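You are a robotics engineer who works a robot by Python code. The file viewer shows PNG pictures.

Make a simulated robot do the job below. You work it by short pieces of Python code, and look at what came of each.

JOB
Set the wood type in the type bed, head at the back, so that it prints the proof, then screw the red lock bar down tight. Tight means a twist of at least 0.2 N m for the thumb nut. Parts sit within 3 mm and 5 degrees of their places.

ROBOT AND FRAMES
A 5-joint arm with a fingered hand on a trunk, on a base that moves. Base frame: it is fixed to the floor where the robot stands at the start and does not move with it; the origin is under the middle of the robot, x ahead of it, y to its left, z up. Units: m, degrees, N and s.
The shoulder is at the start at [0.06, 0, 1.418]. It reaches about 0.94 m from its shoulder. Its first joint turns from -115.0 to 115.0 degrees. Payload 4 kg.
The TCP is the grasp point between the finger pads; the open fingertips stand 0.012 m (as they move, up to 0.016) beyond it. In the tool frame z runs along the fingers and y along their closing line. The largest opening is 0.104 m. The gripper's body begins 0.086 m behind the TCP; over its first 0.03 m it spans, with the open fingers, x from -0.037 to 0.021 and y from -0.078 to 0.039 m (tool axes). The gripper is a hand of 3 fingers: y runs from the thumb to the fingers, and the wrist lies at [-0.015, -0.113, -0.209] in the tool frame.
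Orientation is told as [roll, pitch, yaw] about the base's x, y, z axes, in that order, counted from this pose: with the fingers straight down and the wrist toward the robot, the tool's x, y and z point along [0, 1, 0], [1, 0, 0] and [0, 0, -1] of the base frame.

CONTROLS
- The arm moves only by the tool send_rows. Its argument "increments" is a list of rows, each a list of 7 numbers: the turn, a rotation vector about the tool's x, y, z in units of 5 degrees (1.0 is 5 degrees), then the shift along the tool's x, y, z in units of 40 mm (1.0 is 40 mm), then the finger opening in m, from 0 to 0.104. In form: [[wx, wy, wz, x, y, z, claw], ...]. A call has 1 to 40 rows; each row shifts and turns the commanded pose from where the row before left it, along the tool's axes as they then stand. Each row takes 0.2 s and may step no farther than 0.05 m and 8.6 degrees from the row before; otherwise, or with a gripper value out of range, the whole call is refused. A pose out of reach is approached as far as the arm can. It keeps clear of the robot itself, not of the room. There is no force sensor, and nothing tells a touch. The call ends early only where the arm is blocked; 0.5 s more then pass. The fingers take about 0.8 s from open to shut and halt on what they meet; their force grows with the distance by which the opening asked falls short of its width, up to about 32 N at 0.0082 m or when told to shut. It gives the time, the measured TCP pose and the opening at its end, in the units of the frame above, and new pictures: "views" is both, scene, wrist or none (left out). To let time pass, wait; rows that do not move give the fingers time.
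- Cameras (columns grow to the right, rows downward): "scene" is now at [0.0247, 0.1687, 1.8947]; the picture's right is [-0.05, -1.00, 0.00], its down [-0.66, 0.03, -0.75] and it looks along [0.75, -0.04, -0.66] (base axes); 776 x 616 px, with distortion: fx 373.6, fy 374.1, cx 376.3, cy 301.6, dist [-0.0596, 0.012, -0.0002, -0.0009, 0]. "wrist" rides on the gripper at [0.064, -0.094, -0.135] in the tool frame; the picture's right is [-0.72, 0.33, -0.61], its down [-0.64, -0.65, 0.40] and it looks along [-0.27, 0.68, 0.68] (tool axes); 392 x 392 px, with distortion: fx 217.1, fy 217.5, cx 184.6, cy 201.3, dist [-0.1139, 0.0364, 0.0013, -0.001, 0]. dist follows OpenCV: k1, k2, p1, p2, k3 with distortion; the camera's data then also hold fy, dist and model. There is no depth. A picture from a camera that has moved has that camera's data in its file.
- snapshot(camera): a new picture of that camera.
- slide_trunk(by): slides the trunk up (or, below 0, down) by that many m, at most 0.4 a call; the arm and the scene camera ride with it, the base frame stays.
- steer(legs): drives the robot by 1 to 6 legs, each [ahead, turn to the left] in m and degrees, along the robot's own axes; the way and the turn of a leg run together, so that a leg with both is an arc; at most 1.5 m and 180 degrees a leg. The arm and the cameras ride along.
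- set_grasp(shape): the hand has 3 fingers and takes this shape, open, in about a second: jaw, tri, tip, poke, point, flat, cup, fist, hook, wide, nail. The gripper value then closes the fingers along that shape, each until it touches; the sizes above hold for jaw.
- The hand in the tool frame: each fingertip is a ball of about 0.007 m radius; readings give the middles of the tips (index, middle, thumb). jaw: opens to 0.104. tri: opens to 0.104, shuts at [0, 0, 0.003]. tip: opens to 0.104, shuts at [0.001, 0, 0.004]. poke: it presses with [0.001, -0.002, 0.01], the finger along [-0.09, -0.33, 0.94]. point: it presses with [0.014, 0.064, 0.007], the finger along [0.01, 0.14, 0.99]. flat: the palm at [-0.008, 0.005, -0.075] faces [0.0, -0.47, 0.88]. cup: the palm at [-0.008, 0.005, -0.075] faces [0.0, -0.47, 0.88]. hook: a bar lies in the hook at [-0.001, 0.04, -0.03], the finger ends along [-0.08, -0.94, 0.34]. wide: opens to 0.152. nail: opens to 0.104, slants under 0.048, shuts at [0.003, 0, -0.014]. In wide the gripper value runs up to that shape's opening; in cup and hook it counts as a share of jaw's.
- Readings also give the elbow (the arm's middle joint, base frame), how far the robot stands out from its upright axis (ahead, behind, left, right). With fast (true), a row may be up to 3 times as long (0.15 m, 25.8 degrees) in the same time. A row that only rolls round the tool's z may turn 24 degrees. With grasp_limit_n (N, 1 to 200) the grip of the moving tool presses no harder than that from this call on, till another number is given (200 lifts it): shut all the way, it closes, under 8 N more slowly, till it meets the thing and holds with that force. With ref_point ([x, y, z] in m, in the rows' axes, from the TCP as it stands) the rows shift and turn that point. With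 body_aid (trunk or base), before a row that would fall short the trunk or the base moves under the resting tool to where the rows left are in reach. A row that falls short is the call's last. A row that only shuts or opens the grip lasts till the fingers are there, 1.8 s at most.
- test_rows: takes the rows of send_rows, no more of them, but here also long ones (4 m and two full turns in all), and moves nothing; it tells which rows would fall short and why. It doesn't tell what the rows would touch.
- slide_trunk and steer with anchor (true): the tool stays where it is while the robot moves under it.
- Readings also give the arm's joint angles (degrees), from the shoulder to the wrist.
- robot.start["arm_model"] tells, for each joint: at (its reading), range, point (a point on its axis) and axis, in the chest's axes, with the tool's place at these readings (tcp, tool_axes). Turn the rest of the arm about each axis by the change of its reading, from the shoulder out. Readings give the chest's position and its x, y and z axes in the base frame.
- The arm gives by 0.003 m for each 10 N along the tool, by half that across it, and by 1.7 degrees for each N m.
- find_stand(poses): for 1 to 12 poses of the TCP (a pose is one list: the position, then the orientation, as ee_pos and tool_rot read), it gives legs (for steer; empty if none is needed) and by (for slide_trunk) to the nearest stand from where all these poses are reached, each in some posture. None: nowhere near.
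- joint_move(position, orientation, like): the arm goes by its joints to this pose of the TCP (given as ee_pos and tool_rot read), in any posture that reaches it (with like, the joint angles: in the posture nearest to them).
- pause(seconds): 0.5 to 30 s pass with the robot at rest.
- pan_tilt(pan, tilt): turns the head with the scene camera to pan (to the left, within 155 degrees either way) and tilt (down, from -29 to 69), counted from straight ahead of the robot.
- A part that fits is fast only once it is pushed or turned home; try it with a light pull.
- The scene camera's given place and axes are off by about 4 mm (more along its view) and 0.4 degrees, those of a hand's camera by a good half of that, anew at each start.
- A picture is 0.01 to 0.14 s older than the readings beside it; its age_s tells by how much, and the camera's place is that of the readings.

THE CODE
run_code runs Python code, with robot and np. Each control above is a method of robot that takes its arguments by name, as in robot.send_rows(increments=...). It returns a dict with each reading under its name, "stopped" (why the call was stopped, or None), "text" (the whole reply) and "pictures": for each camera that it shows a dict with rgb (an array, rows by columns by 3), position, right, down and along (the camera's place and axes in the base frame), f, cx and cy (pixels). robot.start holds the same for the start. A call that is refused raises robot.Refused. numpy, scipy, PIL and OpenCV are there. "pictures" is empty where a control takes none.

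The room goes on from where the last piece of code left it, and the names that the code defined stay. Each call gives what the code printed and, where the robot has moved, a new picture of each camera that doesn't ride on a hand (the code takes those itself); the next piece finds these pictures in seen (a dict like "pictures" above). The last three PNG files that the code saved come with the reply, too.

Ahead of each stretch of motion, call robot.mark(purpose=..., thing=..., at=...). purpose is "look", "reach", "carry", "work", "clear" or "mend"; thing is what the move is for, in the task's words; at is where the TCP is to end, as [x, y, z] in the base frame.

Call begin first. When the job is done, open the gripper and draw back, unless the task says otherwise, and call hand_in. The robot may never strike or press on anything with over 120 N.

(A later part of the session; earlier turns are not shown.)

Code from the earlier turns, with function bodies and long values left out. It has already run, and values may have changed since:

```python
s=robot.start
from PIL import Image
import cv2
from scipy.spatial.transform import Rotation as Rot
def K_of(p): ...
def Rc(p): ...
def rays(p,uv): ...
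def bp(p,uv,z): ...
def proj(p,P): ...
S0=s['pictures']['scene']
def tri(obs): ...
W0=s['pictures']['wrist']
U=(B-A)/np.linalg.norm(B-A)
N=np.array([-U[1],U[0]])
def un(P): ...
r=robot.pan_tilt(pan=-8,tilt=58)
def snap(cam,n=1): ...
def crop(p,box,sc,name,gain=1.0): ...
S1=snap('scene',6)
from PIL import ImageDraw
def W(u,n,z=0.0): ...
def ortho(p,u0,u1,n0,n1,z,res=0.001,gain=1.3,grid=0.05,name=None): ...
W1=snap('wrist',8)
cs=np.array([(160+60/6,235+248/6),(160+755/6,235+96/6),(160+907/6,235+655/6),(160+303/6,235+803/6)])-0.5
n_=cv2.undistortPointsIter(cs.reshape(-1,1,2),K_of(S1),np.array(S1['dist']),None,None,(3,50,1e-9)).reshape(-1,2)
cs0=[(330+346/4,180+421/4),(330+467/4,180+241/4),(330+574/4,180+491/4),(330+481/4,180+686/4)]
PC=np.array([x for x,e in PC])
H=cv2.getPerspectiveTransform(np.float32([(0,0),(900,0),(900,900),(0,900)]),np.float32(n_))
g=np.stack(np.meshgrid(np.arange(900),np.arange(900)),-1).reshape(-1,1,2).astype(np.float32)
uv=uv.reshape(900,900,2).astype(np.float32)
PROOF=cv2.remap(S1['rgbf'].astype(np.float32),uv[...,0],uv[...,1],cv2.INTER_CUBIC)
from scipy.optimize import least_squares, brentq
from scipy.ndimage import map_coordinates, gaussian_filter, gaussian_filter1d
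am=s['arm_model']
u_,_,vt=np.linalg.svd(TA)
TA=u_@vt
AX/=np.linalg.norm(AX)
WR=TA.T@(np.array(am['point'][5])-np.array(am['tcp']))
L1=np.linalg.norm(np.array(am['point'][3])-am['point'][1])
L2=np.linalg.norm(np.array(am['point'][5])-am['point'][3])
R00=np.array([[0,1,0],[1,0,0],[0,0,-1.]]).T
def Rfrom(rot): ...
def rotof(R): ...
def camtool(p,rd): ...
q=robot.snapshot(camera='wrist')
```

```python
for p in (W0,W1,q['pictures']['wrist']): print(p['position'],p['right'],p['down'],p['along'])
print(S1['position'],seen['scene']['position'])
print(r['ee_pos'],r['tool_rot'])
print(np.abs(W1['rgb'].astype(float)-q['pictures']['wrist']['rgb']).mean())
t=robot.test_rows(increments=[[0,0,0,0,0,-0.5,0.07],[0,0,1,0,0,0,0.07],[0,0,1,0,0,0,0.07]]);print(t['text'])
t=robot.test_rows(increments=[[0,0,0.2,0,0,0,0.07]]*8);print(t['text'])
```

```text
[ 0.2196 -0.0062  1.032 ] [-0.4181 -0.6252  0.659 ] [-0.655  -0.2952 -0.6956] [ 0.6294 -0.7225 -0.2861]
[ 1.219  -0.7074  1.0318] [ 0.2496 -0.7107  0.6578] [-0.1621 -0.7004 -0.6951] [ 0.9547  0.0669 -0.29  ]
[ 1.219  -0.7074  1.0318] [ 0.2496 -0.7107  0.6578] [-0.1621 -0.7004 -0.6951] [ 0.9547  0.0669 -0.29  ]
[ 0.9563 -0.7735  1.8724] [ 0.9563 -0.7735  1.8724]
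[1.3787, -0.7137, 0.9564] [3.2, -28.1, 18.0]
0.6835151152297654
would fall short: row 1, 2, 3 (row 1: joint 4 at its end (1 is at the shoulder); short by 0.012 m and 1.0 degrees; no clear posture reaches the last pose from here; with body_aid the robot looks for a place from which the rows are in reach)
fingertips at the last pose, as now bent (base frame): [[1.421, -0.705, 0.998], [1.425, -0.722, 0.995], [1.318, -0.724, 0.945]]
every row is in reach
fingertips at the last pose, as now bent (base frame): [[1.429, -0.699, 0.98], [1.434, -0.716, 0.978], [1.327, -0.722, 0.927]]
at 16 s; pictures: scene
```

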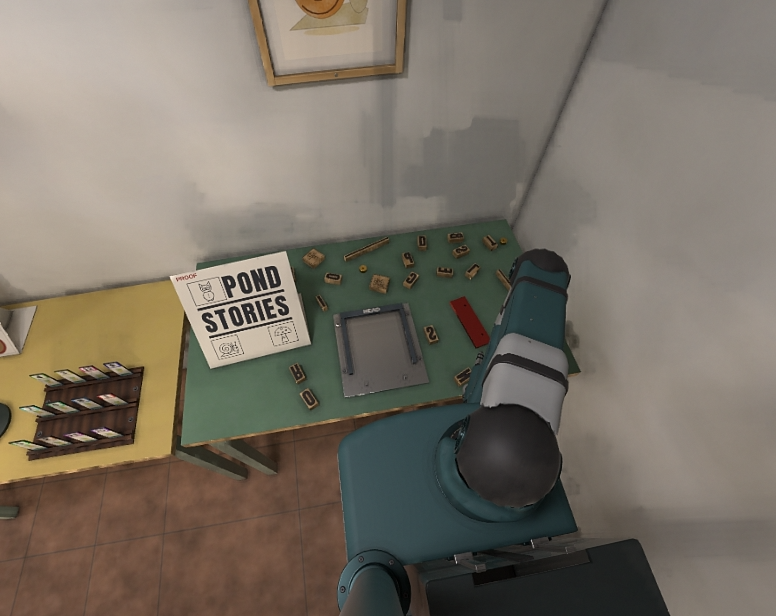

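```python
RW=np.array([[U[0],N[0],0],[U[1],N[1],0],[0,0,1.]])   # table -> base
TANG=np.degrees(np.arctan2(U[1],U[0]))
def Rz(a): return Rot.from_euler('z',a,degrees=True).as_matrix()
def Ry(a): return Rot.from_euler('y',a,degrees=True).as_matrix()
def Rx(a): return Rot.from_euler('x',a,degrees=True).as_matrix()
def Rax(ax,a): return Rot.from_rotvec(np.array(ax)*np.radians(a)).as_matrix()
def wrap(a): return (a+180)%360-180
ST={}
def upd(rd):
    ST['rd']=rd; ST['p']=RW.T@np.array(rd['ee_pos']); ST['R']=RW.T@Rfrom(rd['tool_rot'])
    ch=RW.T@np.array(rd['chest position']); ax=RW.T@np.array(rd['chest axes'][0])
    ST['sh']=ch+0.06*ax; ST['head']=wrap(rd['robot x, y, heading'][2]-TANG-90); ST['base']=un(np.array(rd['robot x, y, heading'][:2]))[0]
    ST['tips']=np.array(rd['fingertips']); ST['w']=rd['width']
def azof(v): return np.degrees(np.arctan2(-v[0],v[1]))
def dirv(a): return np.array([-np.sin(np.radians(a)),np.cos(np.radians(a)),0])
def Rof(p,P,rho,sh=None):
    sh=ST['sh'] if sh is None else sh
    Rl=Ry(P)@R00@Rax(AX,rho); d=-(Rl@WR)[1]
    v=np.array(p)-sh; rr=np.hypot(v[0],v[1]); az=azof(v)-np.degrees(np.arcsin(d/rr))
    return Rz(az+90)@Rl
def Prho(p,R,sh=None):
    sh=ST['sh'] if sh is None else sh
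    wv=p+R@WR-sh; az=azof(wv); a=R@AX
    if np.hypot(*wv[:2])<0.2:   # wrist near the first axis: use the roll axis' own heading
        f=lambda x:(lambda Rl:np.linalg.norm(Rot.from_matrix(Rl.T@R).as_rotvec()))(Rof(p,x[0],x[1],sh))
        az=azof(p-sh)
    Rl=Rz(az+90).T@R; a=Rl@AX
    P=np.degrees(np.arctan2(a[0],a[2]))%360-143.0
    M=(Ry(P)@R00).T@Rl; rv=Rot.from_matrix(M).as_rotvec(); rho=np.degrees(rv@AX)
    x=least_squares(lambda x:Rot.from_matrix(Rof(p,x[0],x[1],sh).T@R).as_rotvec(),[P,rho]).x
    return x[0],wrap(x[1])
def joints(p,P,rho,sh=None,head=None):
    sh=ST['sh'] if sh is None else sh; head=ST['head'] if head is None else head
    R=Rof(p,P,rho,sh); wv=p+R@WR-sh
    az=azof((R@Rax(AX,-rho))[:,0])-90; rr=wv@dirv(az); L=np.hypot(rr,wv[2])
    if L>L1+L2: return np.array([wrap(head-az),np.nan,np.nan,np.nan,rho]),L
    A0=np.degrees(np.arctan2(rr,wv[2]))%360
    A1=A0-np.degrees(np.arccos((L1*L1+L*L-L2*L2)/(2*L1*L))); A2=A0+np.degrees(np.arccos((L2*L2+L*L-L1*L1)/(2*L2*L)))
    return np.array([wrap(head-az),A1-6.3,A2-A1+12.3,143+P-A2-6.05,rho]),L
REF=np.array([0.001,0,0.004])
def gpose(c,phi,alpha=0.0,sh=None,ref=None):
    """pose with the pinch's middle at c, tool y heading phi (ccw from +n), y dipped by alpha; returns [x,y,z,P,rho],theta"""
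    sh=ST['sh'] if sh is None else sh; ref=REF if ref is None else ref; c=np.array(c,float)
    def mk(th):
        R=Rz(phi+90)@Ry(alpha)@R00@Ry(th); return c-R@ref,R
    def f(th):
        p,R=mk(th); wv=p+R@WR-sh; a=R@AX; return wv[0]*a[1]-wv[1]*a[0]
    th=brentq(f,-80,80); p,R=mk(th); P,rho=Prho(p,R,sh)
    return np.r_[p,P,rho],th
upd(r)
print(ST['sh'],ST['head'],Prho(ST['p'],ST['R']),joints(ST['p'],*Prho(ST['p'],ST['R'])),r['joint angles'])
TZ=0.861
parts={'D':(1.54,0.745,-8),'N':(1.54,0.245,-65),'O1':(1.10,0.255,25),'P':(1.47,0.68,3),'rule1':(1.34,0.75,20),'S1':(1.48,0.39,5),'E':(1.585,0.61,-15),'I':(1.165,0.56,22),'R':(1.07,0.34,20),'O2':(1.21,0.65,70),'T':(1.78,0.705,22),'S2':(1.665,0.685,-70),'rule2':(1.785,0.5,-78),'sp':(1.725,0.3,-70),'bar':(1.605,0.41,-79),'cut2':(1.155,0.745,45),'cut3':(1.36,0.6,-25),'nut1':(1.315,0.67,8),'nut2':(1.825,0.705,-35),'bedL':(1.245,0.44,0),'bedR':(1.39,0.44,0),'bedLf':(1.245,0.44,180),'bed3':(1.26,0.31,0),'stud':(1.372,0.268,0)}
sh=np.array([1.395,0.075,1.33])
for k,(a,b,ph) in parts.items():
    try:
        g,th=gpose((a,b,TZ+0.014),ph,0,sh); j,L=joints(g[:3],g[3],g[4],sh); print(k,'psi %.0f th %.0f'%(wrap(ph-azof(np.array([a,b,0])-sh)),th),j.round(0),'%.3f'%L)
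    except Exception as e: print(k,'psi %.0f'%wrap(ph-azof(np.array([a,b,0])-sh)),'no')
```

```text
[ 1.3917 -0.0418  1.4181] -1.866357990041024 (np.float64(-28.169496436123246), np.float64(3.094538952005081)) (array([  32.415 ,   96.1567,  133.4969, -114.8732,    3.0945]), np.float64(0.3429416042818229)) [32.2, 96.5, 0.0, 133.4, 0.0, -115.1, 3.1]
D psi 4 th -4 [11. 79. 67. -3. -7.] 0.621
N psi -25 th 13 [ 46.  83. 147. -89.  22.] 0.268
O1 psi -34 th 23 [-55.  73. 136. -72.  36.] 0.331
P psi 10 th -8 [  6.  71.  88. -17. -13.] 0.551
rule1 psi 15 th -12 [ -6.  78.  70.  -6. -20.] 0.611
S1 psi 20 th -16 [ 13.  69. 138. -66. -25.] 0.320
E psi 5 th -4 [ 19.  68.  97. -23.  -7.] 0.515
I psi -3 th 1 [-25.  66. 104. -27.   2.] 0.487
R psi -31 th 22 [-48.  69. 126. -57.  33.] 0.380
O2 psi 52 th -61 [-23.  81.  96. -65. -72.] 0.519
T psi 53 th -68 [ 27.  92.  63. -48. -76.] 0.630
S2 psi -46 th 44 [ 25.  81.  83. -39.  58.] 0.568
rule2 psi -35 th 28 [ 44.  72. 101. -37.  41.] 0.501
sp psi -14 th 8 [ 57.  65. 128. -51.  14.] 0.372
bar psi -47 th 41 [ 36.  79. 129. -81.  55.] 0.369
cut2 psi 25 th -20 [-22.  82.  61.  -5. -32.] 0.635
cut3 psi -29 th 21 [ -2.  68. 109. -39.  32.] 0.464
nut1 psi 0 th -1 [ -8.  70.  90. -17.  -2.] 0.544
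nut2 psi -1 th -0 [34. 97. 26. 20. -1.] 0.693
bedL psi -22 th 14 [-20.  67. 129. -55.  23.] 0.366
bedR psi -1 th -1 [ -0.  65. 132. -55.  -2.] 0.349
bedLf psi 158 th 23 [ -29.   79.   74.   71. -145.] 0.601
bed3 psi -30 th 19 [-25.  78. 143. -83.  29.] 0.290
stud psi -7 th 1 [ -4.  84. 150. -90.   2.] 0.255
at 16 s; pictures: none, as the robot has not moved
```

```python
def mark(purpose,thing,p): robot.mark(purpose=purpose,thing=thing,at=[float(x) for x in RW@np.array(p[:3])])
def brief(rd): 
    print('t',rd['time_s'],'stopped',rd['stopped'],'p',ST['p'],'w',rd['width'],'q',rd['joint angles'],'sh',ST['sh'],'head %.1f'%ST['head'], [l for l in rd['text'].split('\n') if 'short' in l or 'block' in l])
VIEWS=[]
def wview(n=3,tag=''):
    p=snap('wrist',n); p['given']=(p['position'].copy(),Rc(p).copy()); p['tp']=ST['p'].copy(); p['tR']=ST['R'].copy(); p['tips']=ST['tips'].copy(); p['tag']=tag; p['id']=len(VIEWS); VIEWS.append(p); return p
W1['given']=(W1['position'].copy(),Rc(W1).copy());W1['tp']=ST['p'].copy();W1['tR']=ST['R'].copy();W1['tips']=ST['tips'].copy();W1['tag']='start';W1['id']=0;VIEWS.append(W1)
mark('reach','wood type D',ST['p']+np.array([0,0.117,0]))
r=robot.set_grasp(shape='tip');upd(r);brief(r);print(r['fingertips'])
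r=robot.steer(legs=[[0.117,0]]);upd(r);brief(r);print(r['text'])
W2=wview(4,'home');crop(W2,(0,0,392,392),2.5,'a.png',1.2)
```

```text
t 16.6 stopped None p [1.5389 0.2043 0.9564] w 0.099 q [32.2, 96.5, 0.0, 133.4, 0.0, -115.1, 3.1] sh [ 1.3917 -0.0418  1.4181] head -1.9 []
[[0.0006, 0.0576, 0.003], [-0.0092, -0.0025, -0.0454], [-0.0001, -0.0596, 0.0031]]
t 18.3 stopped None p [1.5416 0.3182 0.956 ] w 0.0988 q [32.2, 96.5, 0.0, 133.4, 0.0, -115.1, 3.1] sh [1.3951 0.0735 1.419 ] head -2.0 []
time_s: 18.3
ee_pos: [1.446, -0.6219, 0.956]
tool_rot: [3.3, -28.1, 18.1]
width: 0.0988
shape: tip
fingertips: [[0.0001, 0.0583, 0.002], [-0.009, -0.0042, -0.0472], [-0.0001, -0.0596, 0.0031]]
joint angles: [32.2, 96.5, 0.0, 133.4, 0.0, -115.1, 3.1]
elbow: [1.4953, -0.6207, 1.342]
trunk travel left (down, up): [-0.931, 0.059]
robot x, y, heading: [1.1497, -0.7871, 53.1]
stands out: [0.425, 0.286, 0.326, 0.326]
chest position: [1.1498, -0.7866, 1.419]
chest axes: [[0.6002, 0.7998, 0.0006], [-0.7998, 0.6002, 0.0], [-0.0004, -0.0005, 1.0]]
head pan, tilt: [-8.1, 58.0]
at 18 s; pictures: scene, a.png
```

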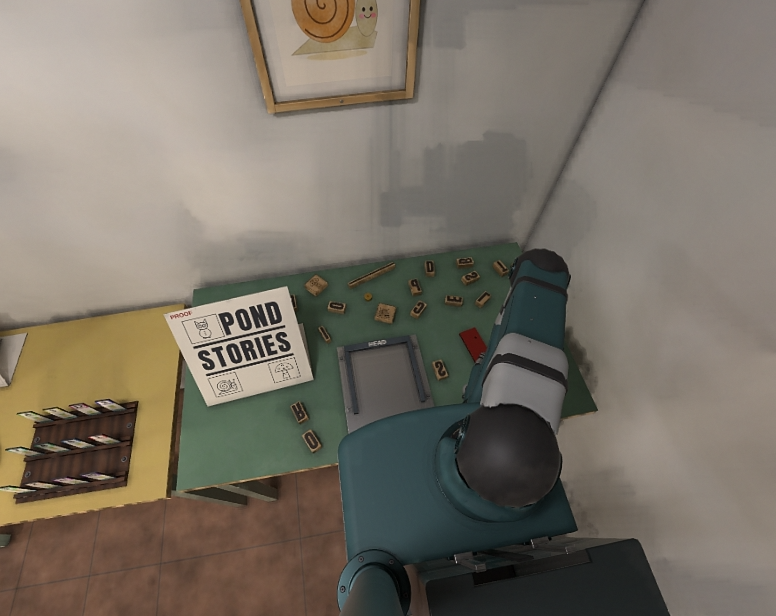

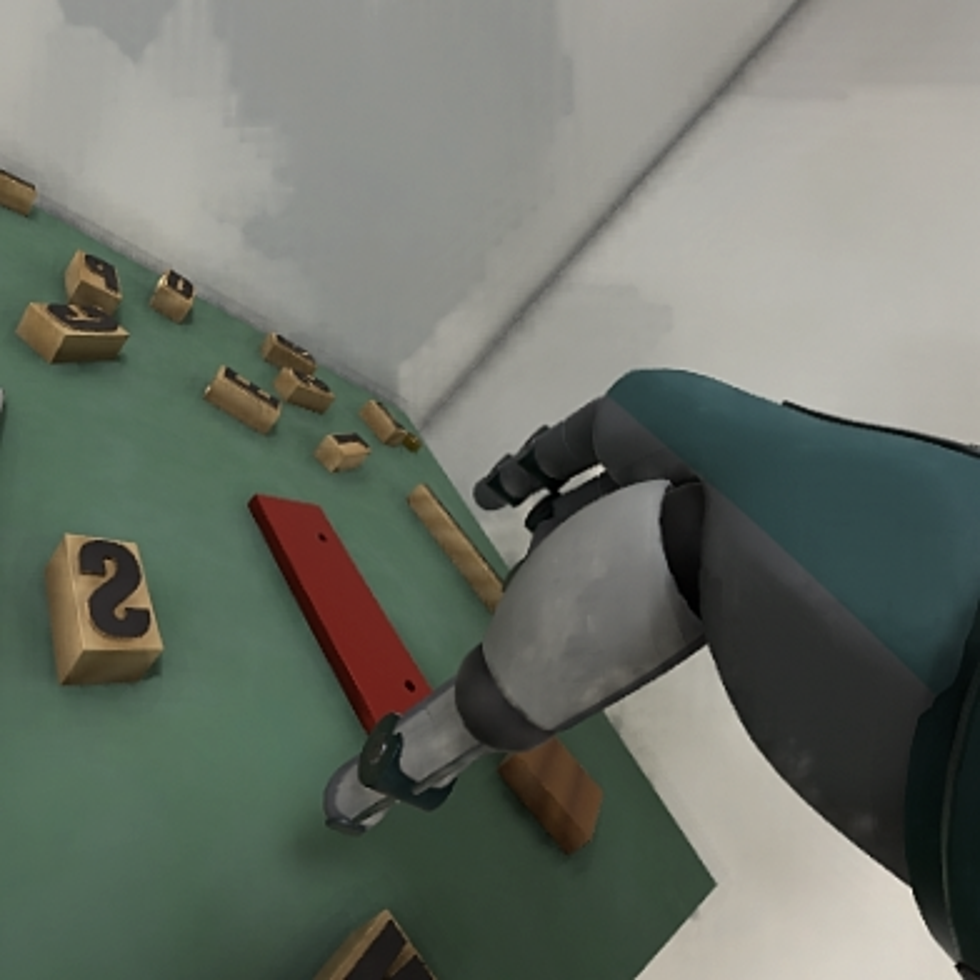

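```python
CUR={}
def sync():
    CUR['p']=ST['p'].copy();CUR['R']=ST['R'].copy();CUR['X']=np.r_[ST['p'],Prho(ST['p'],ST['R'])]
sync();CUR['w']=0.1035
def dense(wps,blend=0.03):
    wps=[np.array(w,float) for w in wps]; sc=np.array([1,1,1,0.004,0.004]); pts=[wps[0]]; idx=[0]
    def seg(a,b,i0,i1):
        n=max(2,int(np.linalg.norm((b-a)*sc)/0.002))
        for t in np.linspace(0,1,n+1)[1:]: pts.append(a+(b-a)*t); idx.append(i0+(i1-i0)*t)
    last=wps[0];li=0
    for i in range(1,len(wps)-1):
        a,b,c=wps[i-1],wps[i],wps[i+1]; la=np.linalg.norm((b-a)*sc)+1e-9; lc=np.linalg.norm((c-b)*sc)+1e-9
        bl=blend[i-1] if isinstance(blend,(list,tuple)) else blend
        fa=min(bl/la,0.5);fc=min(bl/lc,0.5); p0=b+(a-b)*fa;p2=b+(c-b)*fc
        seg(last,p0,li,i-fa)
        for t in np.linspace(0,1,16)[1:]: pts.append((1-t)**2*p0+2*t*(1-t)*b+t*t*p2); idx.append(i-fa+(fa+fc)*t)
        last=p2;li=i+fc
    seg(last,wps[-1],li,len(wps)-1)
    return np.array(pts),np.array(idx)
def plan(wps,v=0.042,om=7.8,blend=0.03,acc=0.45,vend=None):
    pts,idx=dense([CUR['X']]+list(wps),blend)
    Rs=[Rof(x[:3],x[3],x[4]) for x in pts]
    vs=np.array([ (v[min(int(i),len(v)-1)] if isinstance(v,(list,tuple)) else v) for i in (idx[1:]+idx[:-1])/2])
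    vm=vs.max()
    dp=np.linalg.norm(np.diff(pts[:,:3],axis=0),axis=1); da=np.array([np.degrees(np.linalg.norm(Rot.from_matrix(a.T@b).as_rotvec())) for a,b in zip(Rs[:-1],Rs[1:])])
    ds=np.maximum(np.maximum(dp/vm,da/om),1e-6)
    lim=np.minimum(1,ds/np.maximum(np.maximum(dp/vs,da/om),1e-6))
    sp=np.r_[0,np.minimum(lim[1:],lim[:-1]),0]
    for i in range(len(ds)): sp[i+1]=min(sp[i+1],np.sqrt(sp[i]**2+2*acc*ds[i]))
    for i in range(len(ds)-1,-1,-1): sp[i]=min(sp[i],np.sqrt(sp[i+1]**2+2*acc*ds[i]))
    t=np.r_[0,np.cumsum(2*ds/np.maximum(sp[1:]+sp[:-1],1e-6))]
    n=max(1,int(np.ceil(t[-1]))); tt=np.linspace(0,t[-1],n+1)[1:]
    X=np.stack([np.interp(tt,t,pts[:,k]) for k in range(5)],1)
    return X,np.interp(tt,t,idx)
def torows(X,ws):
    p,R=CUR['p'],CUR['R'];rows=[]
    for x,w in zip(X,ws):
        R2=Rof(x[:3],x[3],x[4])
        rows.append([float(a) for a in np.r_[np.degrees(Rot.from_matrix(R.T@R2).as_rotvec())/5,R.T@(x[:3]-p)/0.04,w]]);p,R=x[:3],R2
    return rows
LIM=np.array([[-112,112],[-18,155],[2,147],[-115,115],[-172,172]])
def check(X):
    J=np.array([joints(x[:3],x[3],x[4])[0] for x in X]); bad=np.isnan(J).any(1)|(J<LIM[:,0]).any(1)|(J>LIM[:,1]).any(1)
    return J,bad
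def send(X,ws,free=True,lim=None,quiet=False,force=False):
    J,bad=check(X)
    if bad.any() and not force: print('LIMIT',np.c_[X,J][bad]); raise RuntimeError('joint limit')
    for i in range(0,len(X),40):
        rows=torows(X[i:i+40],ws[i:i+40]); kw={} if lim is None else {'grasp_limit_n':lim}
        rd=robot.send_rows(increments=rows,**kw); upd(rd); x=X[i:i+40][-1]
        CUR['X']=x.copy();CUR['p']=x[:3].copy();CUR['R']=Rof(x[:3],x[3],x[4]);CUR['w']=ws[i:i+40][-1]
        ea=np.degrees(Rot.from_matrix(ST['R']@CUR['R'].T).as_rotvec())
        ex=[l for l in rd['text'].split('\n') if 'short' in l or 'block' in l]
        if not quiet or rd['stopped'] or ex: print('t %.1f rows %d err mm'%(rd['time_s'],len(rows)),((ST['p']-CUR['p'])*1e3).round(1),'deg',ea.round(1),'w',rd['width'],rd['stopped'] or '',ex or '')
        if rd['stopped'] or ex: raise RuntimeError(rd['text'])
    if free: sync()
    return rd
def go(wps,w=None,wat=0.0,free=True,lim=None,hold=0,quiet=False,**kw):
    X,idx=plan(wps,**kw); ws=[CUR['w'] if (w is None or i<wat) else w for i in idx]
    for _ in range(hold): X=np.r_[X,X[-1:]]; ws.append(ws[-1])
    return send(X,ws,free,lim,quiet)
def grip(w,lim=None,n=1):
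    rd=robot.send_rows(increments=[[0,0,0,0,0,0,w]]*n,**({} if lim is None else {'grasp_limit_n':lim})); upd(rd);CUR['w']=w
    print('grip t %.1f w'%rd['time_s'],rd['width'],'tips',rd['fingertips'][0],rd['fingertips'][2],'dp',((ST['p']-CUR['p'])*1e3).round(1)); return rd
def up(x,dz): x=np.array(x,float).copy();x[2]+=dz;return x
S2=snap('scene',4)
gD,th=gpose((1.538,0.745,TZ+0.014),-8)
X,idx=plan([[1.54,0.48,0.965,-8,0],up(gD,0.055)],blend=0.08);J,bad=check(X);print(np.c_[X,J].round(3),bad.any())
```

```text
[[   1.541    0.327    0.956  -27.097    2.911   31.366   94.64   133.609 -112.396    2.911]
 [   1.541    0.353    0.958  -23.877    2.42    28.685   88.94   133.954 -103.821    2.42 ]
 [   1.541    0.392    0.96   -18.996    1.676   25.28    80.907  133.002  -89.956    1.676]
 [   1.54     0.432    0.962  -14.201    0.904   22.435   74.211  130.055  -75.517    0.904]
 [   1.54     0.472    0.962  -10.414    0.082   20.083   70.139  125.138  -62.741    0.082]
 [   1.54     0.512    0.96    -7.668   -0.791   18.116   68.437  118.838  -51.993   -0.791]
 [   1.54     0.552    0.957   -5.887   -1.708   16.452   68.595  111.592  -43.124   -1.708]
 [   1.539    0.592    0.952   -4.689   -2.652   15.027   70.016  103.582  -35.337   -2.652]
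 [   1.539    0.632    0.947   -3.51    -3.596   13.792   72.271   94.67   -27.501   -3.596]
 [   1.539    0.672    0.943   -2.331   -4.54    12.71    75.42    84.595  -19.396   -4.54 ]
 [   1.539    0.711    0.938   -1.18    -5.463   11.777   79.563   73.139  -10.931   -5.463]
 [   1.539    0.736    0.935   -0.42    -6.071   11.218   83.098   64.228   -4.796   -6.071]
 [   1.539    0.745    0.934   -0.165   -6.275   11.04    84.482   60.889   -2.586   -6.275]] False
at 18 s; pictures: none, as the robot has not moved
```

```python
mark('reach','wood type D',gD)
pre=up(gD,0.055);pre[1]-=0.025
go([[1.54,0.48,0.965,-8,0],pre],w=0.07,blend=0.08)
print(ST['rd']['text'])
W3=wview(4,'preD');crop(W3,(0,0,392,392),2.5,'a.png',1.3)
```

```text
t 21.1 rows 12 err mm [2.7 1.4 0.1] deg [-0.3 -0.1 -0.1] w 0.0696  
time_s: 21.1
ee_pos: [1.6767, -0.2913, 0.9342]
tool_rot: [-3.9, 0.3, 46.6]
width: 0.0696
shape: tip
fingertips: [[-0.0001, 0.041, 0.0039], [-0.009, -0.0042, -0.0472], [0.0008, -0.0425, 0.0029]]
joint angles: [11.6, 81.3, 0.0, 68.6, 0.0, -6.8, -6.5]
elbow: [1.442, -0.5117, 1.4335]
joints allow a turn about the tool's z of: [0.0, 0.0]
trunk travel left (down, up): [-0.931, 0.059]
robot x, y, heading: [1.1497, -0.7871, 53.1]
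stands out: [0.77, 0.286, 0.326, 0.326]
chest position: [1.1506, -0.7877, 1.4179]
chest axes: [[0.6002, 0.7999, -0.0001], [-0.7999, 0.6002, 0.0], [0.0, 0.0001, 1.0]]
head pan, tilt: [-8.1, 58.0]
at 21 s; pictures: scene, a.png
```

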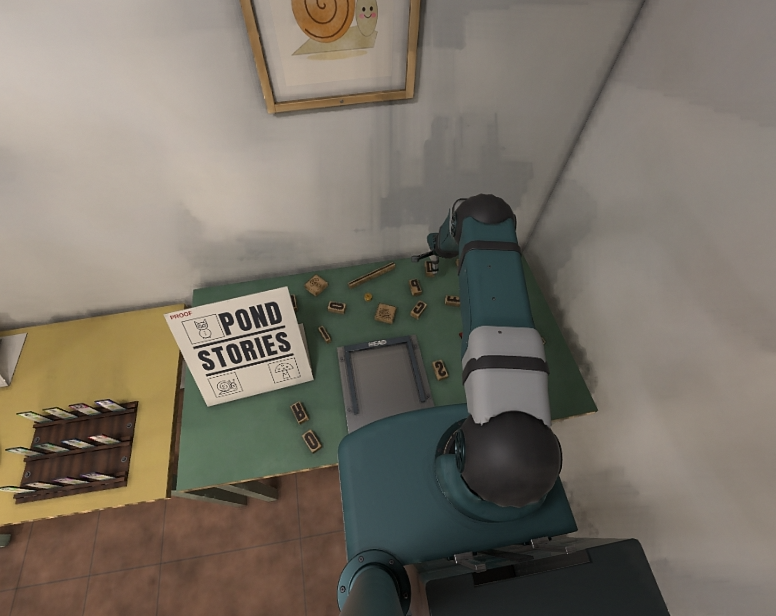

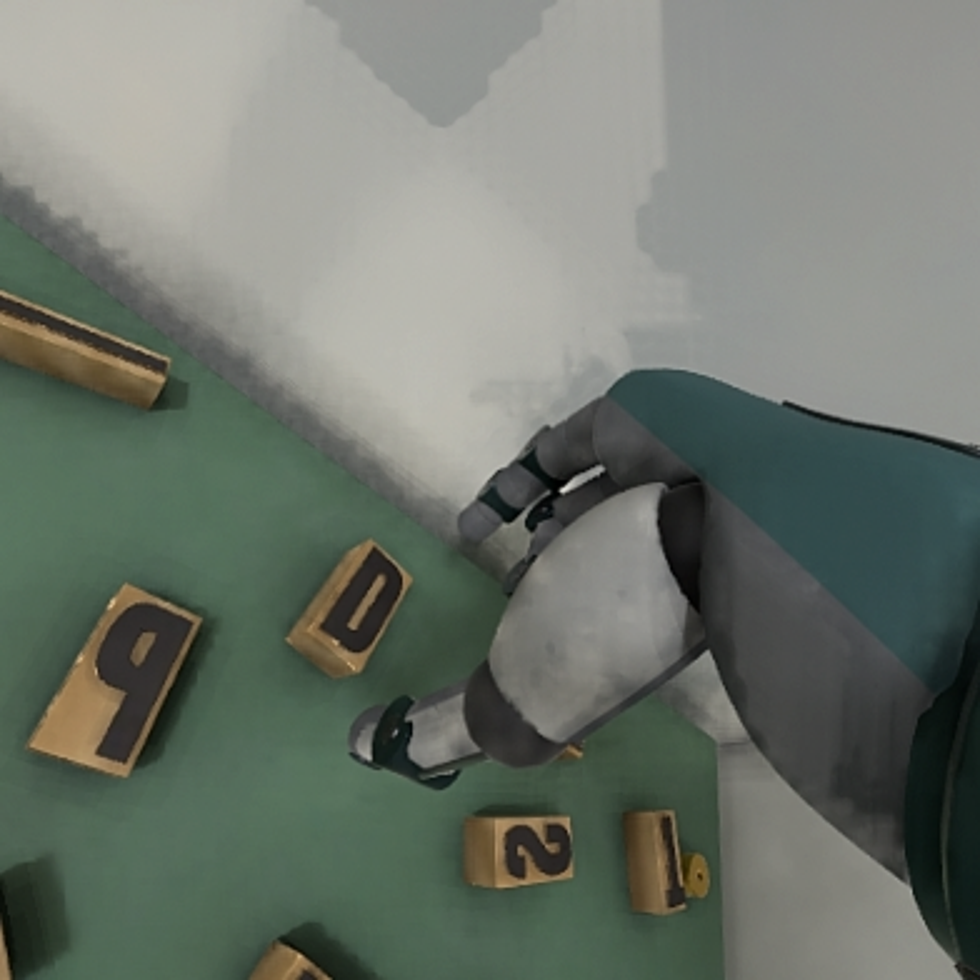

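```python
CAL={'t':np.array([0.064,-0.094,-0.135]),'R':None}
Rm=Rot.from_matrix([v['tR'].T@RW.T@v['given'][1] for v in VIEWS]).mean().as_matrix()
CAL['R']=Rm; CAL['t']=np.mean([v['tR'].T@(RW.T@v['given'][0]-v['tp']) for v in VIEWS],0)
for v in VIEWS: print(v['tR'].T@(RW.T@v['given'][0]-v['tp']), np.degrees(Rot.from_matrix(Rm.T@v['tR'].T@RW.T@v['given'][1]).as_rotvec()))
def campose(v,cal=None):
    cal=CAL if cal is None else cal
    if 'tp' in v: c,R=v['tp']+v['tR']@cal['t'],v['tR']@cal['R']
    else: c,R=RW.T@v['position'],RW.T@Rc(v)
    d=v.get('d')
    if d is not None: c=c+d[:3];R=Rot.from_rotvec(d[3:]).as_matrix()@R
    return c,R
def pj(v,P,cp=None):
    c,R=campose(v) if cp is None else cp
    q=(np.atleast_2d(P)-c)@R; zz=np.maximum(q[:,2],1e-3); x=q[:,0]/zz;y=q[:,1]/zz;r2=np.minimum(x*x+y*y,4)
    k1,k2,p1,p2,k3=v['dist'];f=1+k1*r2+k2*r2*r2
    return np.c_[(x*f+2*p1*x*y+p2*(r2+2*x*x))*v['f']+v['cx'],(y*f+p1*(r2+2*y*y)+2*p2*x*y)*v['fy']+v['cy']]
def ray(v,uv):
    c,R=campose(v); n=cv2.undistortPointsIter(np.array(uv,float).reshape(-1,1,2),K_of(v),np.array(v['dist']),None,None,(3,50,1e-9)).reshape(-1,2)
    d=np.c_[n,np.ones(len(n))]@R.T; return c,d/np.linalg.norm(d,axis=1,keepdims=True)
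def bz(v,uv,z):
    c,d=ray(v,uv); return c+d*((z-c[2])/d[:,2])[:,None]
def top(v,u0,u1,n0,n1,z,res=0.0003,gain=1.3,grid=0.01,name=None,lab=2):
    us=np.arange(u0,u1-1e-9,res)+res/2; ns=np.arange(n1,n0+1e-9,-res)-res/2; uu,nn=np.meshgrid(us,ns)
    m=pj(v,np.stack([uu,nn,np.full_like(uu,z)],-1).reshape(-1,3)).reshape(*uu.shape,2).astype(np.float32)
    o=cv2.remap(v['rgbf'].astype(np.float32),m[...,0],m[...,1],cv2.INTER_CUBIC)
    im=Image.fromarray(np.clip(o*gain,0,255).astype(np.uint8))
    if grid:
        d=ImageDraw.Draw(im)
        for i in range(int(np.ceil(u0/grid)),int(u1/grid)+1):
            X=(i*grid-u0)/res
            if i%lab==0: d.text((X-10,2),'%.3f'%(i*grid),fill='yellow')
            for j in range(int(np.ceil(n0/grid)),int(n1/grid)+1):
                Y=(n1-j*grid)/res; d.line([(X-1,Y),(X+1,Y)],fill='cyan'); d.line([(X,Y-1),(X,Y+1)],fill='cyan')
        for j in range(int(np.ceil(n0/grid)),int(n1/grid)+1):
            if j%lab==0: d.text((2,(n1-j*grid)/res-5),'%.3f'%(j*grid),fill='yellow')
    if name: im.save(name)
    return im
crop(W3,(0,200,200,330),6,'a.png',1.4)
top(W3,1.40,1.86,0.57,0.82,TZ+0.023,0.0004,name='b.png')
```

```text
[ 0.0629 -0.0967 -0.1338] [-0.0614 -0.0474  0.0524]
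[ 0.0648 -0.0953 -0.1339] [0.0335 0.0505 0.0471]
[ 0.0646 -0.0956 -0.1344] [ 0.0279 -0.0031 -0.0995]
at 21 s; pictures: a.png, b.png
```

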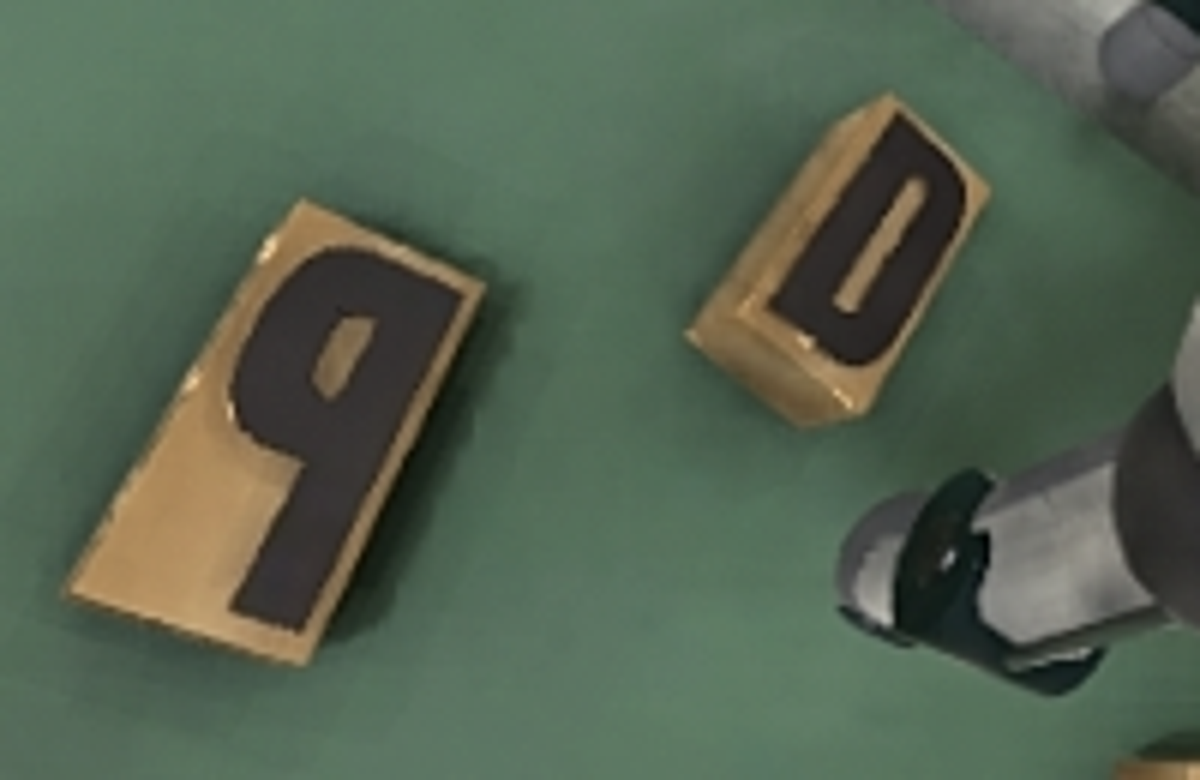

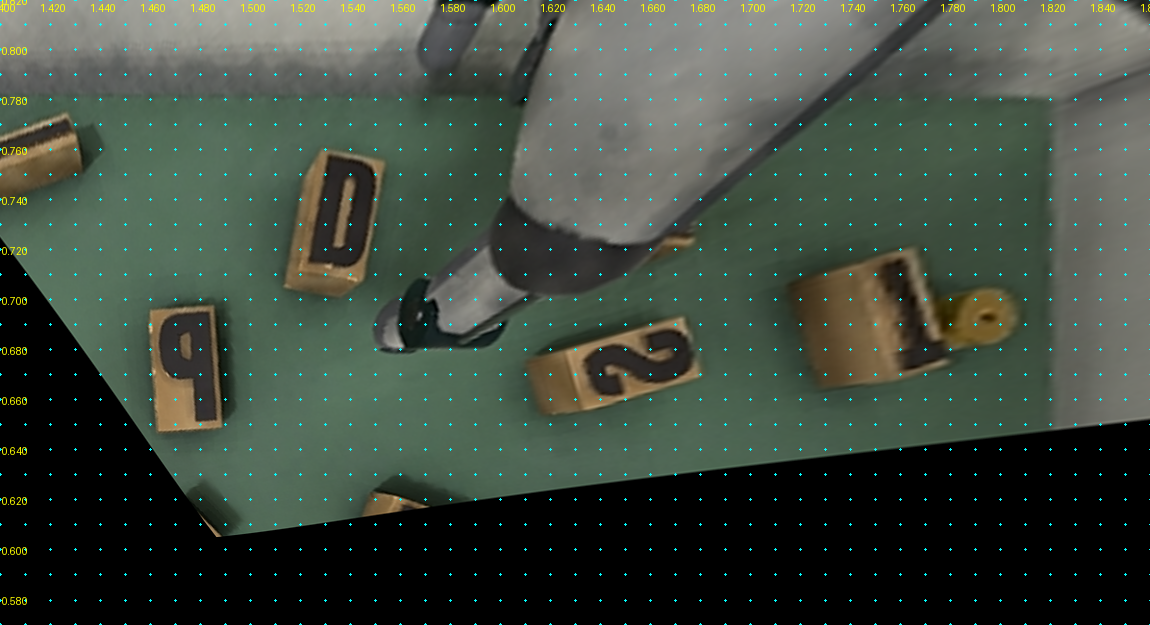

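```python
SG=np.array([[a,b,c] for a in(-1,1) for b in(-1,1) for c in(0,1)],float)
EDGES=[]
for i in range(8):
    for j in range(i+1,8):
        df=np.nonzero(SG[i]!=SG[j])[0]
        if len(df)==1:
            ns=[]
            for k in range(3):
                if k!=df[0]:
                    e=np.zeros(3); e[k]=1 if SG[i][k]>0 else -1; ns.append(e)
            EDGES.append((i,j,ns[0],ns[1]))
def corners(c,R,dim): return c+(SG*np.array([dim[0]/2,dim[1]/2,dim[2]]))@R.T   # c = middle of the underside
def chan(v,kind='wood'):
    key='ch_'+kind
    if key not in v:
        f=v['rgbf']
        v[key]={'wood':lambda:f[...,0]-0.6*f[...,2],'red':lambda:f[...,0]-f[...,1],'lum':lambda:f.mean(2),'dark':lambda:-f.mean(2)}[kind]()
    return v[key]
def prof(im,pts,nrm,ts):
    P=pts[:,None,:]+ts[None,:,None]*nrm[:,None,:]
    return map_coordinates(im,[P[...,1],P[...,0]],order=3,mode='nearest') 
def findedge(v,pts,nrm,sr,kind,thr):
    ts=np.arange(-sr-1,sr+1.01,0.25); pr=prof(chan(v,kind),pts,nrm,ts)
    g=-gaussian_filter1d(pr,2.0,axis=1,order=1,mode='nearest')*4
    g2=g*np.exp(-0.5*(ts/(1.5*sr+0.5))**2); g2[:,:4]=-1e9;g2[:,-4:]=-1e9
    k=g2.argmax(1); i=np.arange(len(k)); a,b,c=g[i,k-1],g[i,k],g[i,k+1]
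    den=a-2*b+c; off=np.where(den<-1e-6,0.5*(a-c)/np.minimum(den,-1e-6),9)
    ok=(b>thr)&(np.abs(off)<1.5)
    return ts[k]+0.25*np.clip(off,-1.5,1.5),ok,b
def boxobs(v,c,R,dim,sr=3,kind='wood',thr=7,step=2.0,bg=None,graz=0.75,skip=()):
    cp=campose(v); C=corners(c,R,dim); Cl=SG*np.array([0.5,0.5,1]); out=[]; cen=pj(v,C.mean(0),cp)[0]; H,Wd=v['rgb'].shape[:2]
    for ei,(i,j,n1,n2) in enumerate(EDGES):
        if ei in skip: continue
        e=cp[0]-C[i]; f1,f2=(R@n1)@e,(R@n2)@e
        if (f1>0)==(f2>0): continue
        if n2[2]==1 and f2>0 and graz and f2<graz*abs(f1): continue
        a,b=pj(v,[C[i],C[j]],cp); Ln=np.linalg.norm(b-a)
        if Ln<4 or Ln>3000: continue
        m=1.5/Ln; t=np.linspace(m,1-m,max(2,min(80,int(Ln/step)))); P=C[i]+t[:,None]*(C[j]-C[i]); uv=pj(v,P,cp); tg=pj(v,P+1e-3*(C[j]-C[i]),cp)-uv; tg/=np.linalg.norm(tg,axis=1,keepdims=True)+1e-12
        nr=np.c_[tg[:,1],-tg[:,0]]; nr*=np.sign(((uv-cen)*nr).sum(1).mean())
        ins=(uv[:,0]>3)&(uv[:,0]<Wd-4)&(uv[:,1]>3)&(uv[:,1]<H-4)&(((P-cp[0])@cp[1])[:,2]>0.02)
        if not ins.any(): continue
        uv,nr,t=uv[ins],nr[ins],t[ins]
        d,ok,st=findedge(v,uv,nr,sr,kind,thr); q=uv+d[:,None]*nr
        if bg is not None:
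            o=q+2.5*nr; col=np.stack([map_coordinates(v['rgbf'][...,k],[o[:,1],o[:,0]],order=1,mode='nearest') for k in range(3)],1); ok&=bg(col)
        if 'mask' in v: ok&=~(map_coordinates(v['mask'].astype(float),[q[:,1],q[:,0]],order=0,mode='nearest')>0.5)
        for k in np.nonzero(ok)[0]: out.append(np.r_[Cl[i]+t[k]*(Cl[j]-Cl[i]),q[k],nr[k],ei])
    return np.array(out).reshape(-1,8)
green=lambda c:(c[:,1]>1.17*c[:,0])&(c[:,1]>1.05*c[:,2])
def bres(v,ob,c,R,dim,cp=None):
    return ((pj(v,c+(ob[:,:3]*dim)@R.T,cp)-ob[:,3:5])*ob[:,5:7]).sum(1)
def overlay(v,boxes=(),obs=(),box=None,sc=3,name='a.png',gain=1.3,pts=(),lines=()):
    H,Wd=v['rgb'].shape[:2]; box=box or (0,0,Wd,H); x0,y0,x1,y1=[int(round(a)) for a in box]
    im=Image.fromarray(np.clip(v['rgbf']*gain,0,255).astype(np.uint8)).crop((x0,y0,x1,y1)).resize((int((x1-x0)*sc),int((y1-y0)*sc)),Image.BICUBIC); d=ImageDraw.Draw(im)
    T=lambda uv:(np.atleast_2d(uv)+0.5-[x0,y0])*sc; cp=campose(v)
    def ln(a,b,col):
        P=a+np.linspace(0,1,12)[:,None]*(b-a); P=P[((P-cp[0])@cp[1])[:,2]>0.02]
        if len(P)>1: d.line([tuple(x) for x in T(pj(v,P,cp))],fill=col)
    for c,R,dim in boxes:
        C=corners(c,R,dim)
        for i,j,n1,n2 in EDGES:
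            e=cp[0]-C[i]
            if (R@n1)@e>0 or (R@n2)@e>0: ln(C[i],C[j],(0,255,255))
    for a,b in lines: ln(np.array(a,float),np.array(b,float),(255,255,0))
    for ob in obs:
        for x in T(ob[:,3:5]): d.ellipse([x[0]-1,x[1]-1,x[0]+1,x[1]+1],fill=(255,0,0))
    for P in pts:
        x=T(pj(v,P,cp))[0]; d.line([x[0]-5,x[1],x[0]+5,x[1]],fill=(255,0,255)); d.line([x[0],x[1]-5,x[0],x[1]+5],fill=(255,0,255))
    if name: im.save(name)
    return im
# rough corner triangulation for the table height
def triT(obs):
    A=np.zeros((3,3));b=np.zeros(3)
    for v,uv in obs:
        c,d=ray(v,[uv]);M=np.eye(3)-np.outer(d[0],d[0]);A+=M;b+=M@c
    X=np.linalg.solve(A,b); return X,[np.round(pj(v,X)[0]-uv,1).tolist() for v,uv in obs]
f=lambda x,y:(x/2.5-0.5,y/2.5-0.5)
g=lambda x,y:(10+x/6-0.5,140+y/6-0.5)
print('S top near-left',triT([(W1,g(162,217)),(W2,f(83,650))]))
print('S top near-right',triT([(W1,g(292,253)),(W2,f(162,647))]))
print('S bot near-left',triT([(W1,g(117,295)),(W2,f(62,684))]))
print('P top far-left',triT([(W3,f(126,584)),(W2,f(80,251))]))
print('D bot near-left',triT([(W3,f(286,640)),(W2,f(150,306))]))
print('D top near-right',triT([(W3,f(360,672)),(W2,f(193,306))]))
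print('table corner',triT([(W1,f(627,746)),(W2,f(717,884))]),triT([(W3,f(718,742)),(W2,f(408,408))]))
```

```text
S top near-left (array([1.4669, 0.3528, 0.8748]), [[-0.8, -0.1], [1.2, -0.1]])
S top near-right (array([1.4937, 0.3588, 0.8723]), [[-0.4, 0.0], [0.5, -0.1]])
S bot near-left (array([1.4679, 0.3549, 0.8528]), [[-0.3, -0.0], [0.5, -0.0]])
P top far-left (array([1.4602, 0.6999, 0.8712]), [[-0.6, -0.4], [0.3, 0.2]])
D bot near-left (array([1.5233, 0.7172, 0.8518]), [[-0.9, -0.6], [0.6, 0.2]])
D top near-right (array([1.5505, 0.713 , 0.8712]), [[-0.9, -0.5], [0.5, 0.1]])
table corner (array([1.8749, 0.1901, 0.8538]), [[-0.1, 0.1], [0.1, -0.1]]) (array([1.8744, 0.8007, 0.86  ]), [[0.5, 0.1], [-0.2, 0.1]])
at 21 s; pictures: none, as the robot has not moved
```

```python
TZ=0.851
OB={ # u,n,phi,w,l,h
'D':[1.541,0.739,-9,.025,.05,.021],'N':[1.541,0.245,-65,.026,.05,.021],'O1':[1.103,0.257,25,.025,.05,.021],'P':[1.474,0.675,3,.025,.05,.021],
'rule1':[1.345,0.75,20,.166,.011,.021],'S1':[1.478,0.382,6,.025,.05,.021],'E':[1.585,0.605,-105,.022,.05,.021],'I':[1.165,0.555,22,.013,.05,.021],
'R':[1.075,0.335,20,.025,.05,.021],'O2':[1.213,0.645,70,.025,.05,.021],'T':[1.78,0.70,22,.024,.05,.021],'S2':[1.665,0.682,-70,.025,.05,.021],
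'rule2':[1.785,0.495,-78,.166,.011,.021],'sp':[1.725,0.295,-70,.058,.05,.016],'bar':[1.606,0.41,-79,.178,.054,.008],'cut2':[1.155,0.742,45,.054,.05,.021],'cut3':[1.36,0.597,-25,.054,.05,.021],
'C':[1.465,0.592,-43,.025,.05,.021],'L':[1.675,0.592,-52,.021,.05,.021],'B':[1.663,0.745,-88,.025,.05,.021]}
OB={k:np.array(v,float) for k,v in OB.items()}
def bx(o,z=None): return np.array([o[0],o[1],TZ if z is None else z]),Rz(o[2]),o[3:6]
def fit2d(views,o,free=(0,1,2),z=None,srs=(6,4,3,2,2),bg=green,kind='wood',thr=7,**kw):
    o=np.array(o,float); free=list(free); sc=np.array([.001,.001,1,.001,.001,.001])[free]
    for sr in srs:
        obs=[boxobs(v,*bx(o,z),sr=sr,bg=bg,kind=kind,thr=thr,**kw) for v in views]
        if sum(map(len,obs))<6: return o,obs,9.9
        def fr(x):
            o2=o.copy();o2[free]+=x*sc
            return np.r_[np.concatenate([bres(v,ob,*bx(o2,z)) for v,ob in zip(views,obs) if len(ob)]),x*0.05]
        so=least_squares(fr,np.zeros(len(free)),loss='soft_l1' if sr>3 else 'cauchy',f_scale=0.4); o[free]+=so.x*sc
    rs=so.fun[:-len(free)]
    return o,obs,1.48*np.median(np.abs(rs))
FITS={}
for nm,v in [('W1',W1),('W2',W2),('W3',W3),('S1',S1),('S2',S2)]:
    for k,o in OB.items():
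        uv=pj(v,bx(o)[0])[0]
        if not(5<uv[0]<v['rgb'].shape[1]-5 and 5<uv[1]<v['rgb'].shape[0]-5): continue
        o2,obs,e=fit2d([v],o,srs=(6,4,3,2,2) if nm[0]=='W' else (3,2,1.5,1.5),kind='red' if k=='bar' else 'wood',graz=0)
        if len(obs[0])>=12: FITS[nm,k]=(o2,obs[0]); print(nm,k,o2[:3],len(obs[0]),'%.2f'%e)
ims=[overlay(v,[bx(FITS[a,k][0]) for a,k in FITS if a==nm],[FITS[a,k][1] for a,k in FITS if a==nm],box=b,sc=sc,name=fn) for nm,v,b,sc,fn in [('W2',W2,(0,60,260,392),3.5,'a.png'),('W3',W3,(0,100,300,392),3.5,'b.png'),('S1',S1,(280,215,520,420),5,'c.png')]]
```

```text
W1 D [ 1.541   0.7455 -6.6943] 12 0.14
W1 N [  1.5369   0.2369 -67.5357] 49 0.25
W1 S1 [ 1.4788  0.3854 10.087 ] 47 0.45
W1 E [   1.5849    0.6055 -101.0352] 22 0.28
W1 rule2 [  1.7824   0.4905 -74.0318] 63 0.46
W1 sp [  1.7257   0.2937 -64.1103] 26 0.49
W1 bar [  1.6131   0.412  -79.0953] 103 0.41
W1 C [  1.4638   0.5936 -40.721 ] 16 0.13
W1 L [  1.6782   0.5916 -57.3963] 20 0.33
W2 D [ 1.5396  0.7423 -6.3073] 16 0.16
W2 P [1.4727 0.6734 6.2712] 21 0.27
W2 S1 [1.4776 0.3834 8.9941] 72 0.84
W2 E [   1.5841    0.6022 -106.3954] 32 0.25
W2 T [ 1.7773  0.7002 18.9458] 14 0.20
W2 S2 [  1.6647   0.6824 -74.208 ] 13 0.24
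W2 rule2 [  1.7809   0.4903 -73.7104] 56 0.63
W2 sp [  1.7251   0.2887 -64.5743] 38 0.44
W2 bar [  1.6121   0.4076 -79.233 ] 113 0.34
W2 C [  1.4635   0.5903 -44.8765] 21 0.10
W2 L [  1.6769   0.5891 -56.9928] 20 0.18
W3 D [ 1.5422  0.7395 -6.7922] 71 1.11
W3 P [1.4747 0.6748 4.0563] 63 0.27
W3 T [ 1.7825  0.6973 17.3475] 41 0.30
W3 S2 [  1.6665   0.6766 -71.5868] 60 0.54
S1 D [ 1.5396  0.7515 -4.3415] 12 0.50
S1 O1 [ 1.0994  0.2585 26.2654] 20 0.42
S1 rule1 [ 1.3434  0.7569 18.468 ] 24 0.32
S1 E [   1.5854    0.6107 -104.2148] 14 0.24
S1 I [ 1.1648  0.5646 20.5799] 15 0.40
S1 R [ 1.0733  0.3402 20.2778] 20 0.33
S1 O2 [ 1.2102  0.6508 68.7062] 15 0.21
S1 T [ 1.7801  0.7084 18.4932] 18 0.17
S1 S2 [  1.6637   0.6886 -73.7018] 13 0.38
S1 rule2 [  1.7837   0.502  -75.365 ] 13 0.05
S1 bar [  1.6141   0.4157 -78.2066] 64 0.23
S1 cut2 [ 1.1546  0.7468 41.7529] 26 0.06
S1 cut3 [  1.3594   0.6028 -24.947 ] 28 0.26
S1 C [  1.4631   0.6006 -44.0649] 17 0.32
S1 L [  1.6767   0.6007 -53.8611] 17 0.35
S1 B [  1.6635   0.7509 -96.3244] 15 0.34
S2 D [ 1.5399  0.7528 -6.2125] 15 0.45
S2 O1 [ 1.0977  0.2575 26.7967] 22 0.40
S2 rule1 [ 1.3432  0.7568 18.6855] 35 0.30
S2 S1 [1.4797 0.3926 4.6533] 16 0.28
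S2 E [   1.5839    0.6125 -110.6782] 12 0.32
S2 I [ 1.1652  0.5639 21.2181] 17 0.30
S2 R [ 1.0734  0.34   21.1233] 20 0.48
S2 O2 [ 1.2112  0.6513 68.184 ] 15 0.19
S2 T [ 1.7801  0.7095 18.6466] 19 0.20
S2 S2 [  1.6641   0.6889 -69.8958] 12 0.43
S2 bar [  1.6149   0.4154 -78.7314] 36 0.27
S2 cut2 [ 1.1549  0.747  40.7172] 26 0.13
S2 cut3 [  1.3599   0.6033 -24.8208] 28 0.23
S2 C [  1.4638   0.5997 -43.8775] 18 0.28
S2 L [  1.6779   0.6007 -53.9327] 15 0.23
S2 B [  1.6679   0.755  -91.0534] 14 0.22
at 21 s; pictures: a.png, b.png, c.png
```

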